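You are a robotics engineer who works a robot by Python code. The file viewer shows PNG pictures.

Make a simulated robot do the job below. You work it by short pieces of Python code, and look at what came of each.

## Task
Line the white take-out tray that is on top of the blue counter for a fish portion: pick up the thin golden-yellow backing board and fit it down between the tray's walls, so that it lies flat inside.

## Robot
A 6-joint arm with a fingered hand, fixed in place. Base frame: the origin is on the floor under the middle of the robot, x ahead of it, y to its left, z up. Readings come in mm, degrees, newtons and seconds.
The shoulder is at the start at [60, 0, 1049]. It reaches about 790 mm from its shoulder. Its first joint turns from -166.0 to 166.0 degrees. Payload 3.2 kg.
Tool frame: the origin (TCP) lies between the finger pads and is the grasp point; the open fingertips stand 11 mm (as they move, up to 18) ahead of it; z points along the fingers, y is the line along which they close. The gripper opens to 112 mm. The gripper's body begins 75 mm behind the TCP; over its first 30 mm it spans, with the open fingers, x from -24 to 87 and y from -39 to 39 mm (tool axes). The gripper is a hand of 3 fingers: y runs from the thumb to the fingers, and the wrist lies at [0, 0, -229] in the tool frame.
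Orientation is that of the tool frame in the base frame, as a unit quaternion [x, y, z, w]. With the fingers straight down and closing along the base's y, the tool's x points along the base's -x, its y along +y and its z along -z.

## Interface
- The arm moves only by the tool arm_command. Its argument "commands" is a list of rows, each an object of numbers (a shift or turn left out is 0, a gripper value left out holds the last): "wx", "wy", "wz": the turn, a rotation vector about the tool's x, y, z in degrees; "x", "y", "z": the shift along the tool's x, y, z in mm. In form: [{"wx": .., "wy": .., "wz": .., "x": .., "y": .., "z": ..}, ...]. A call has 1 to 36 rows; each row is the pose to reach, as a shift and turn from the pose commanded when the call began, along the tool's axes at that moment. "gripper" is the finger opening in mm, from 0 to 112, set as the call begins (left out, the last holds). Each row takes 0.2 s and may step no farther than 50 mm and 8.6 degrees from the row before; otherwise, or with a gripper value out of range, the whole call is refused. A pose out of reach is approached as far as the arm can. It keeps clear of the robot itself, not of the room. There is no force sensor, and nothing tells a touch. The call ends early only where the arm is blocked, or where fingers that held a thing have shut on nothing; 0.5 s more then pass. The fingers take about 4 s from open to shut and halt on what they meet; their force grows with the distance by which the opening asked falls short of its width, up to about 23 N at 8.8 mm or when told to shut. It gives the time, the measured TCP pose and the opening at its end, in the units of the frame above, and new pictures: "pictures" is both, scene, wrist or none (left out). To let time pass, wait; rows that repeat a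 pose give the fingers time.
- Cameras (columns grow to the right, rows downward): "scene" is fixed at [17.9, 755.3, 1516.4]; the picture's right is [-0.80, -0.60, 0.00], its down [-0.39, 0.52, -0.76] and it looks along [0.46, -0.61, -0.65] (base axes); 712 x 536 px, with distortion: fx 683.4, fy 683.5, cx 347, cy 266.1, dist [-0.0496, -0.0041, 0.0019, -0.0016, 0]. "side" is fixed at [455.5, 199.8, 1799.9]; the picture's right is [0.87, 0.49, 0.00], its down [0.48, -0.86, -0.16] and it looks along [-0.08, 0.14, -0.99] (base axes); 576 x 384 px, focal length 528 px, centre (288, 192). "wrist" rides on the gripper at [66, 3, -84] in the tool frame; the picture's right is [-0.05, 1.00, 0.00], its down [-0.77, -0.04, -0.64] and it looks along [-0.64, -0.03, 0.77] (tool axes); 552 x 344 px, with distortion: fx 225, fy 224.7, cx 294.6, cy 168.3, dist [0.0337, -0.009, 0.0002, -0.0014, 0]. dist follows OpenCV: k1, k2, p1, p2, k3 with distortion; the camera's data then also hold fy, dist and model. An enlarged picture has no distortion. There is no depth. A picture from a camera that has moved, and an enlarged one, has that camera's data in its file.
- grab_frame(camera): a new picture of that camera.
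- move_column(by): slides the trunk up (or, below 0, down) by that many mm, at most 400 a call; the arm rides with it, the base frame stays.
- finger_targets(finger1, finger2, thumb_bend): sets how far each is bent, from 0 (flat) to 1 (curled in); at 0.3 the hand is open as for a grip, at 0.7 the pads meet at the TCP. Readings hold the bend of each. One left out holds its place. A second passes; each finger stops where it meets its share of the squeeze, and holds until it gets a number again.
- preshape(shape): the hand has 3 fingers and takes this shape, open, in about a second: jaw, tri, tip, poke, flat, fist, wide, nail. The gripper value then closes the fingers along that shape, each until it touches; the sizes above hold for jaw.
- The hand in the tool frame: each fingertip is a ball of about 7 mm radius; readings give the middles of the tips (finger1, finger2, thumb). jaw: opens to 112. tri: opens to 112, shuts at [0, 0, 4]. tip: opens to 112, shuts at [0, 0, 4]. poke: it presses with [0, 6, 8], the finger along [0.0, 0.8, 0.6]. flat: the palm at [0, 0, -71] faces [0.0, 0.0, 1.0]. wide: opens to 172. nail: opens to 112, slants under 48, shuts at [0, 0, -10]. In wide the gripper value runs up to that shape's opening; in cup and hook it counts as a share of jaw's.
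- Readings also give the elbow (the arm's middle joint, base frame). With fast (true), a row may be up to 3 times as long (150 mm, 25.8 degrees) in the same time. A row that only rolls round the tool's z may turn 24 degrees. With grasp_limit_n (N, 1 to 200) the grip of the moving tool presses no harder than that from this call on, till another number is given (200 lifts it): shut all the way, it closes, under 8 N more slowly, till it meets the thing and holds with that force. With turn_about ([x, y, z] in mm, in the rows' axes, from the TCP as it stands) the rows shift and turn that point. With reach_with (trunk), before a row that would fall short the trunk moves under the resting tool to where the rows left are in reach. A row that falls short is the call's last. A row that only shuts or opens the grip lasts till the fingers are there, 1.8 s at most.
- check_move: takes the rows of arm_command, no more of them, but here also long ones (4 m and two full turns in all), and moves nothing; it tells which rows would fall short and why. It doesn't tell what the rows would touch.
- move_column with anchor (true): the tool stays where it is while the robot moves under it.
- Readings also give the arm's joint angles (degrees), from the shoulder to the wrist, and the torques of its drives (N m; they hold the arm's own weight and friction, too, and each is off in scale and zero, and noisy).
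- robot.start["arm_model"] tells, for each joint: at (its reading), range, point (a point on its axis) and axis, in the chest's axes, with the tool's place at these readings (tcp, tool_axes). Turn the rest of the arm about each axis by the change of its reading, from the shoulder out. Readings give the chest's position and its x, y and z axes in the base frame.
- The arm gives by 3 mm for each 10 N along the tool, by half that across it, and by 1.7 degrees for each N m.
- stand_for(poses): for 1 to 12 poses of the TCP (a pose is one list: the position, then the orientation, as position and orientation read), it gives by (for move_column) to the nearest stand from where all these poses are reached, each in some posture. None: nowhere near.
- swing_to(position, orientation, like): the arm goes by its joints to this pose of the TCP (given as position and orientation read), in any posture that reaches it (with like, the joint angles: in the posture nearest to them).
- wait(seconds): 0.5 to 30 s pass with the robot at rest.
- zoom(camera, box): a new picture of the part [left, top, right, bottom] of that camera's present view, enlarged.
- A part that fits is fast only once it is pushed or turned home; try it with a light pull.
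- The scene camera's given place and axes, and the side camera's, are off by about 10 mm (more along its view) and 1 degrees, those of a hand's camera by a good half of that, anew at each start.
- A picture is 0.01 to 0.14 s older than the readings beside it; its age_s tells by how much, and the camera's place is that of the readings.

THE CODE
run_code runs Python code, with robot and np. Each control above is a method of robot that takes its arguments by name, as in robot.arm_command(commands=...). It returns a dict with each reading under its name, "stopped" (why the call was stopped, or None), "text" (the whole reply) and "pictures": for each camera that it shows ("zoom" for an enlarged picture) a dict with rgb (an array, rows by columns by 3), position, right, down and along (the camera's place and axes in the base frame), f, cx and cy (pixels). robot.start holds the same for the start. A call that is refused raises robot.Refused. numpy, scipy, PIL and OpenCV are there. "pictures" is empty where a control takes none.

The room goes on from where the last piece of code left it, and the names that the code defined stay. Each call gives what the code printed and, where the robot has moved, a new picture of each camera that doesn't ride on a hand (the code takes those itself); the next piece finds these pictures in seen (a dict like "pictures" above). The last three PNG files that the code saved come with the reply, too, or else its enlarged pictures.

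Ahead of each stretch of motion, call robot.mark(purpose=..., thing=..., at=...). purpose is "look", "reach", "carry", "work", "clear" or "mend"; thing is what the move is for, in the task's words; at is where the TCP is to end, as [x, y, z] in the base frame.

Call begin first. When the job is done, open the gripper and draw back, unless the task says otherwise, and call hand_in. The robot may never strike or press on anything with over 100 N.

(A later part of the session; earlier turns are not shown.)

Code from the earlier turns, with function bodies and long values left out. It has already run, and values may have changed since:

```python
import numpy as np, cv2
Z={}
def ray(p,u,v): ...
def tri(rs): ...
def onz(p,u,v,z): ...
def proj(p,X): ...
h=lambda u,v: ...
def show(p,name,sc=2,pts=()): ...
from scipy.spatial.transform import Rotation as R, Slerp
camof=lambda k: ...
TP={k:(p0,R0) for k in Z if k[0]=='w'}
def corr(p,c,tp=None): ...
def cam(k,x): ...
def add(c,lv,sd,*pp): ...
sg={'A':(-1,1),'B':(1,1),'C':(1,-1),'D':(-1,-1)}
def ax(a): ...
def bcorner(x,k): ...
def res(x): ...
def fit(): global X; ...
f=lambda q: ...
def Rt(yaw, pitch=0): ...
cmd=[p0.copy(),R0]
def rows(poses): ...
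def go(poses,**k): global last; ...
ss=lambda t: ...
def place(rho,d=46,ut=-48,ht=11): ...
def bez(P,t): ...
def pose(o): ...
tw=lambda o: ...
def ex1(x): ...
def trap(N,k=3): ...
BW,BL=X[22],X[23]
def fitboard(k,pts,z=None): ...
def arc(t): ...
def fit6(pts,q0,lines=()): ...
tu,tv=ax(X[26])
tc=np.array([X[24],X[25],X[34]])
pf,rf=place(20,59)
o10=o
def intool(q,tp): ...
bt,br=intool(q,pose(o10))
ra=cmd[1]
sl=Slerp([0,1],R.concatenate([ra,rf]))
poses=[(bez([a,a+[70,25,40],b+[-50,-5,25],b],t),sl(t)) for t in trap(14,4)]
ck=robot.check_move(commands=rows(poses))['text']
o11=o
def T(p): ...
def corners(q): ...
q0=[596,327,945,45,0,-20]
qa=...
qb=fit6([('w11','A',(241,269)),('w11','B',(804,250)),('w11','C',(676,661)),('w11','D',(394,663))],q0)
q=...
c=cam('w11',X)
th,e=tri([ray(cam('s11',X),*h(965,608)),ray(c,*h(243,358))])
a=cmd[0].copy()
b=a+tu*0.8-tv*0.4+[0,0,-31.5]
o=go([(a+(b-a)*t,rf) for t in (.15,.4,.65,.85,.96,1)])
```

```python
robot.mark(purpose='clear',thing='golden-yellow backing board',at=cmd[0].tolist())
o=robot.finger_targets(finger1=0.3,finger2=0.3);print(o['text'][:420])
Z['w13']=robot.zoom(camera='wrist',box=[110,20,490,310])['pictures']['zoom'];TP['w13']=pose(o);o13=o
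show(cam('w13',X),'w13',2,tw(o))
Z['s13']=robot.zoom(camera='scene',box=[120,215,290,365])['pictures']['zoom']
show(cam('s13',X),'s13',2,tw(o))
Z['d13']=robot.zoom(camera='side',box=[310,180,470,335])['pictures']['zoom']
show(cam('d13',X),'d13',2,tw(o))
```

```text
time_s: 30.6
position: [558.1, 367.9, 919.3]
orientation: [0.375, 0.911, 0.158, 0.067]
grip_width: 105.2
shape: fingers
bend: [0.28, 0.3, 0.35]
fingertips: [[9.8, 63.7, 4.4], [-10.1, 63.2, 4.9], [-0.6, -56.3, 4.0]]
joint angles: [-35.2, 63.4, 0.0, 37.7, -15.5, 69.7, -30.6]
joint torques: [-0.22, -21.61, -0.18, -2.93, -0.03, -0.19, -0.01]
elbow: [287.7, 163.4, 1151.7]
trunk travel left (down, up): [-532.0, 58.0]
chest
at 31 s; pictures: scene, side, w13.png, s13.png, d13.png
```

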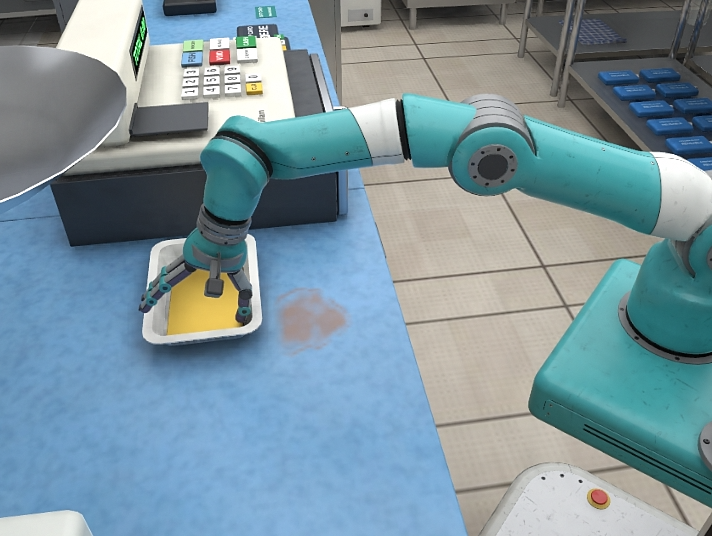

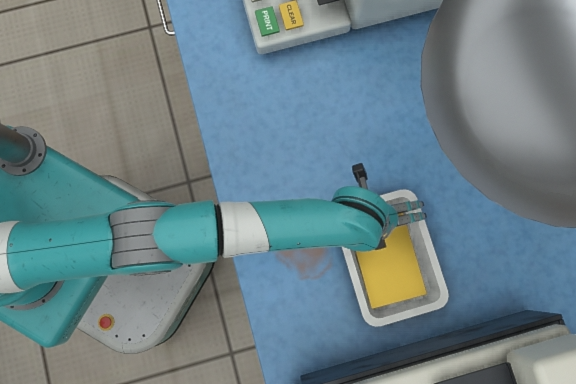

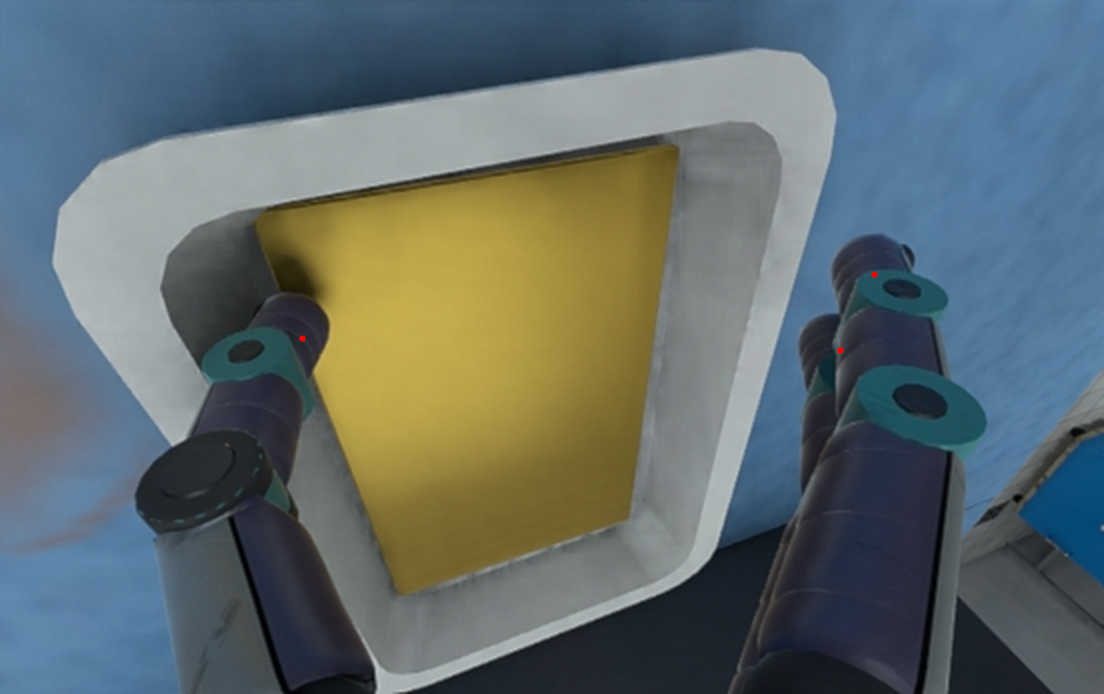

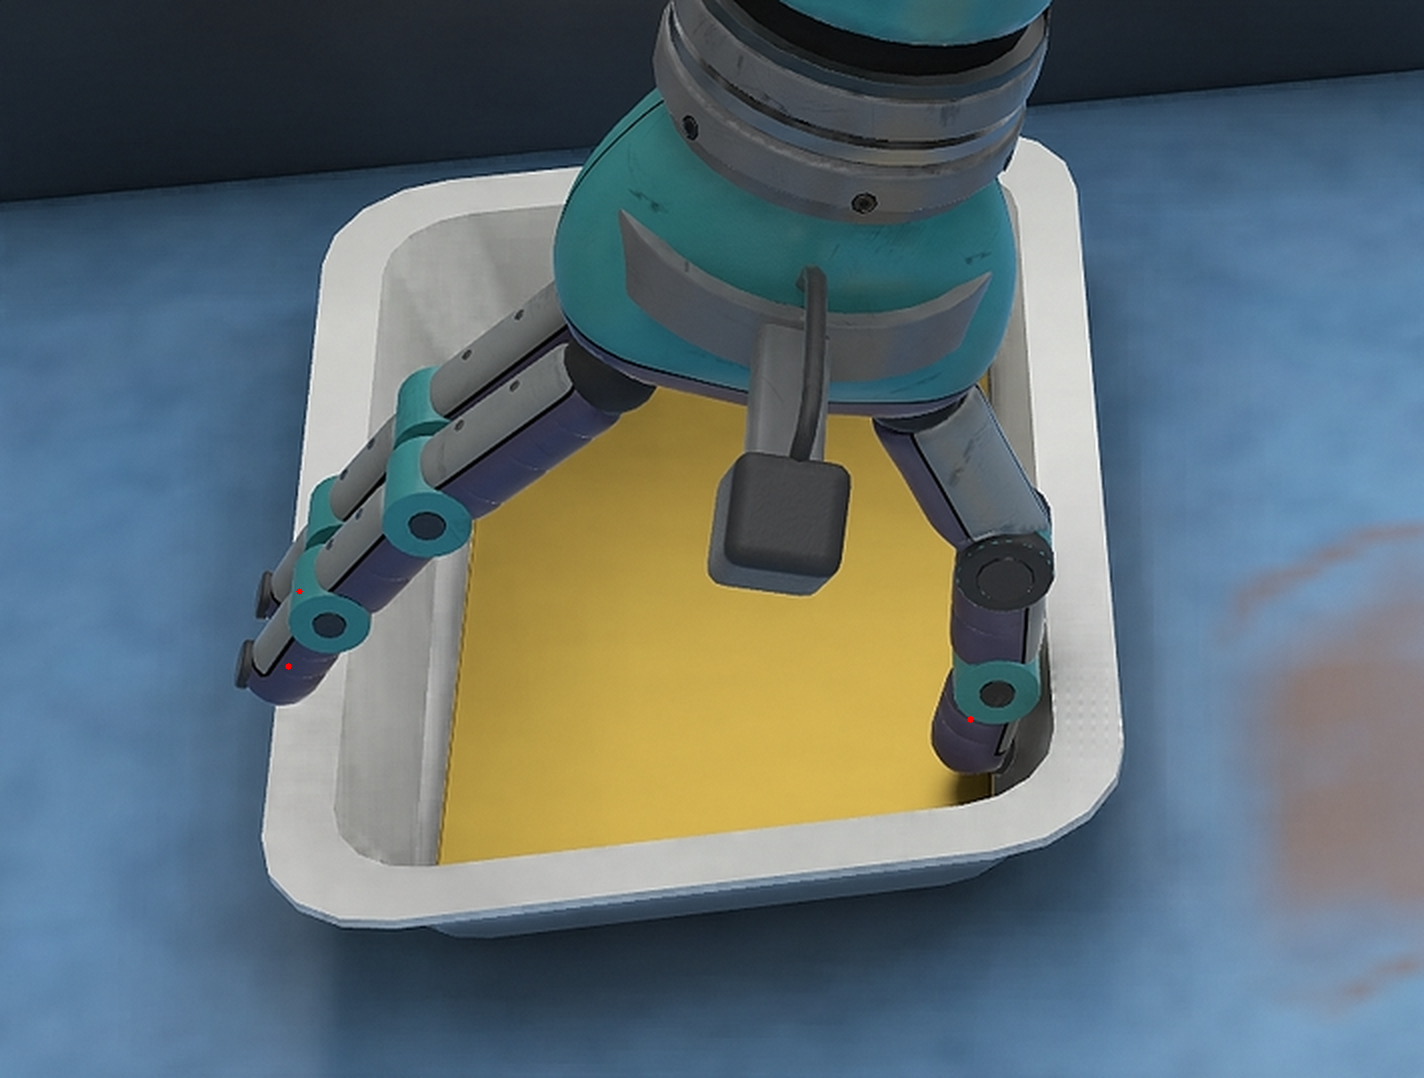

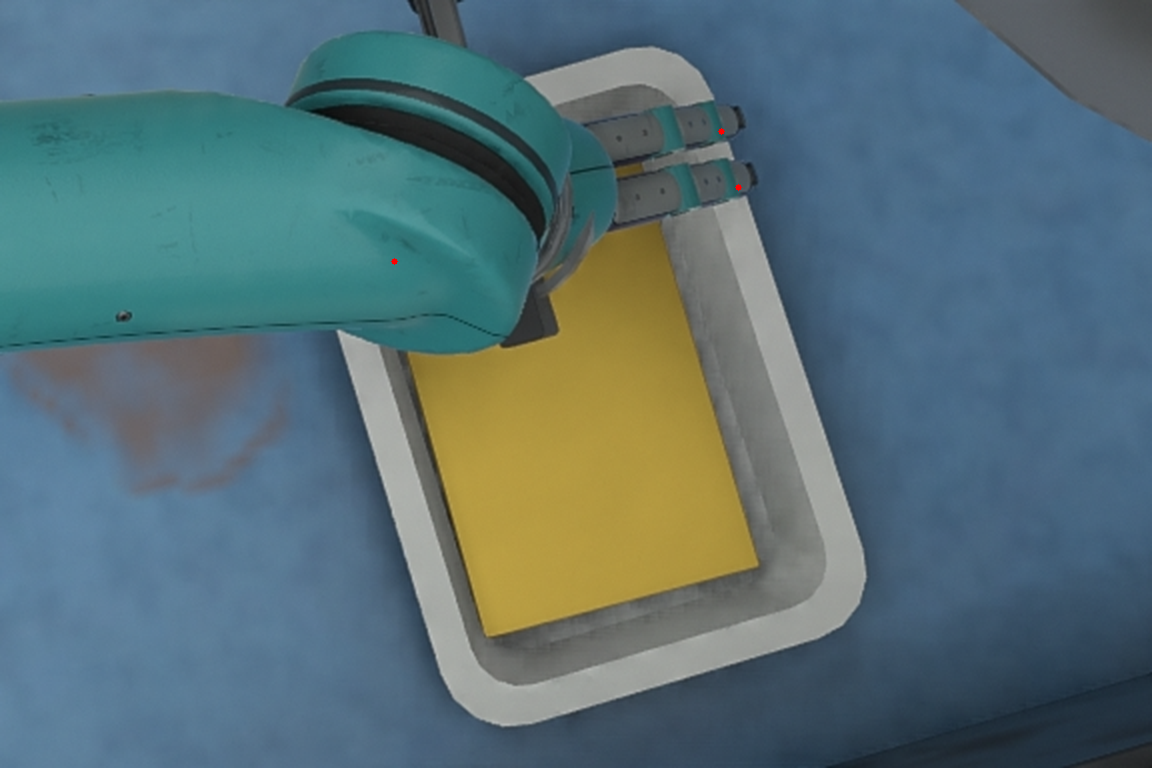

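```python
q=fit6([('d13','C',(759,567)),('d13','D',(485,637)),('w13','B',(679,146)),('w13','C',(630,518)),('w13','D',(398,597))],[594,324,887,45,0,0],
 [('d13','BC',(661,224)),('d13','AD',(407,353)),('s13','BC',(472,522)),('s13','BC',(439,862)),('s13','AD',(993,785)),('s13','AD',(987,385)),('w13','AD',(257,228)),('w13','AB',(300,206))])
print(T(q[:3]),{n:T(p) for n,p in corners(q).items()})
for a_,b_ in[((759,567),(630,518)),((485,637),(398,597))]:
    p,e=tri([ray(cam('d13',X),*h(*a_)),ray(cam('w13',X),*h(*b_))]);print(T(p),e)
```

```text
[593.2 324.4 886.8  43.9  -0.2  -0.1] [-0.1 -0.5  0.2  0.1 -0.   0.1 -0.5  0.6  0.2 -0.2 -0.7  0.2 -0.4  0.2
  0.6  0.4 -0.2  0. ]
[-1.5  2.1  2.2] {'A': array([-49.3,  82.1,   1.8]), 'B': array([49.4, 80.1,  2. ]), 'C': array([ 46.2, -78. ,   2.6]), 'D': array([-52.4, -76. ,   2.4])}
[ 46.8 -78.5   1.8] [0.5, 0.5]
[-52.7 -75.9   2.6] [0.0, 0.0]
at 31 s; pictures: none, as the robot has not moved
```

```python
a=cmd[0].copy();b=np.array([420,315,1030.]);rb=R.from_rotvec(-np.radians(10)*tv)*Rt(45)
sl=Slerp([0,1],R.concatenate([cmd[1],rb]))
poses=[(bez([a,a+[0,0,45],a+[-30,-18,95],b],t),sl(t*t)) for t in trap(9,3)]
ck=robot.check_move(commands=rows(poses))['text'];print(ck);assert ck.startswith('every')
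robot.mark(purpose='clear',thing='white take-out tray',at=b.tolist())
o=go(poses)
Z['s14']=robot.zoom(camera='scene',box=[120,215,290,365])['pictures']['zoom'];show(Z['s14'],'s14',1)
Z['d14']=robot.zoom(camera='side',box=[310,180,470,335])['pictures']['zoom'];show(Z['d14'],'d14',2)
```

```text
Traceback (most recent call last):
  File "code31", line 3, in <module>
    poses=[(bez([a,a+[0,0,45],a+[-30,-18,95],b],t),sl(t*t)) for t in trap(9,3)]
                                                   ~~^^^^^
ValueError: Interpolation times must be within the range [0, 1], both inclusive.
at 31 s; pictures: none, as the robot has not moved
```

```python
poses=[(bez([a,a+[0,0,45],a+[-30,-18,95],b],t),sl(t*t)) for t in np.clip(trap(9,3),0,1)]
ck=robot.check_move(commands=rows(poses))['text'];print(ck);assert ck.startswith('every')
robot.mark(purpose='clear',thing='white take-out tray',at=b.tolist())
o=go(poses)
Z['s14']=robot.zoom(camera='scene',box=[120,215,290,365])['pictures']['zoom'];show(Z['s14'],'s14',1)
Z['d14']=robot.zoom(camera='side',box=[310,180,470,335])['pictures']['zoom'];show(Z['d14'],'d14',2)
```

```text
every row is in reach
fingertips at the last pose, as now bent (base frame): [[461.0, 369.0, 1038.0], [474.0, 354.0, 1037.0], [384.0, 277.0, 1016.0]]
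cmd [ 420.  315. 1030.] stopped None
time_s: 33.1
position: [421.7, 315.5, 1028.1]
orientation: [0.38, 0.921, 0.082, 0.032]
grip_width: 103.5
shape: fingers
bend: [0.3, 0.3, 0.33]
fingertips: [[9.4, 62.9, 3.7], [-9.6, 63.3, 4.3], [0.3, -55.4, 4.8]]
joint angles: [-40.6, 30.1, 0.0, 74.9, -20.4, 76.6, -26.5]
joint torques: [-0.15, -15.97, 0.08, -2.69, 0.0, -0.08, -0.05]
elbow: [194.2, 115.4, 1289.9]
joints allow a turn about the tool's z of: [190.0, -140.0]
trunk travel left (down, up): [-532.0, 58.0]
chest position: [0.2, 0.1, 1049.1]
chest axes: [[1.0, 0.0, -0.0001], [0.0, 1.0, -0.0002], [0.0001, 0.0002, 1.0]]
rot err [-0.1, 0.22, -0.14]
at 33 s; pictures: scene, side, s14.png, d14.png
```

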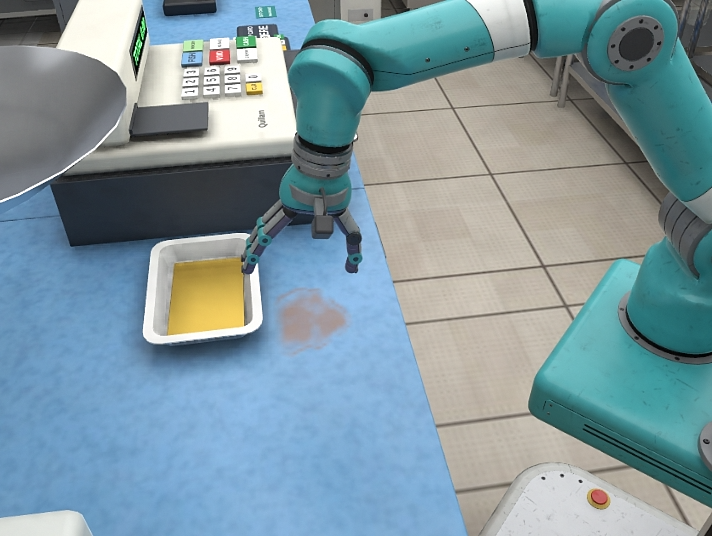

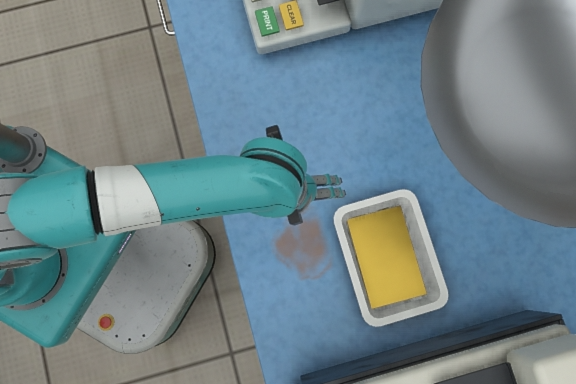

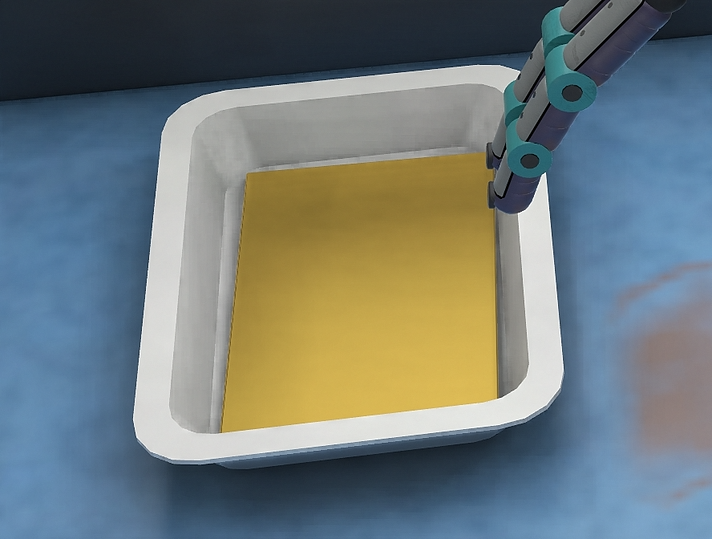

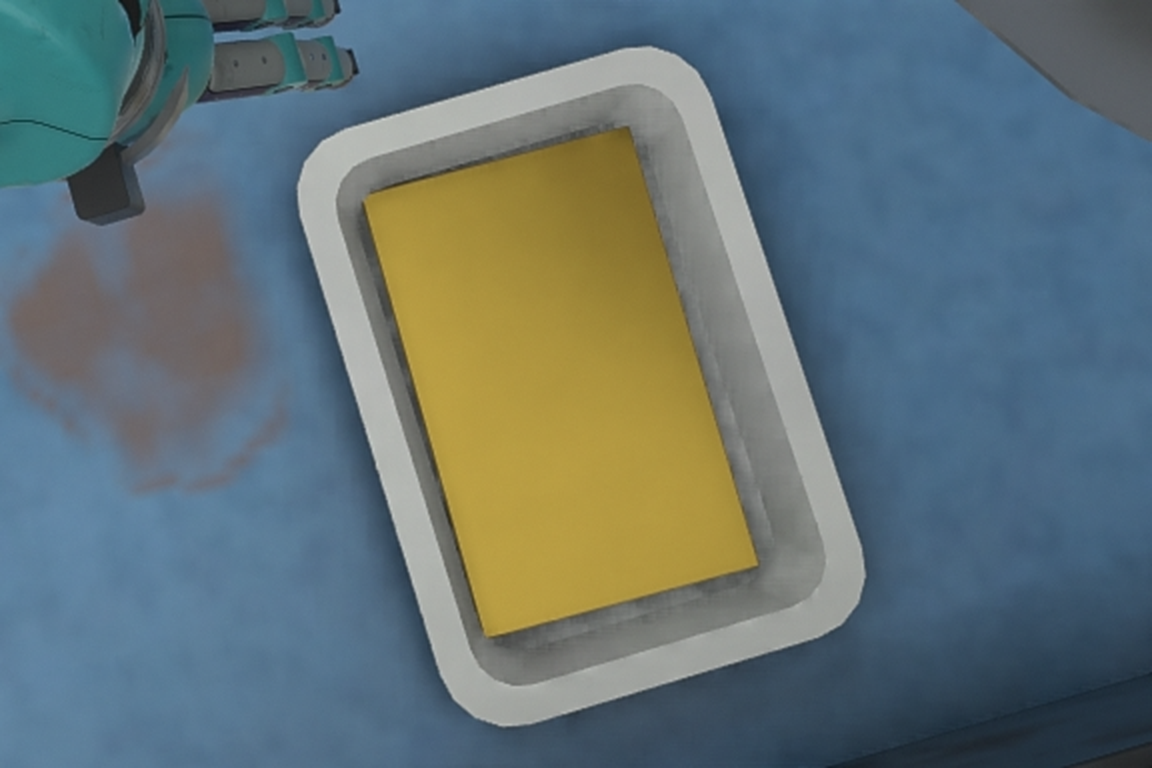

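Request:
hand_in()

```text
Handed in.
```

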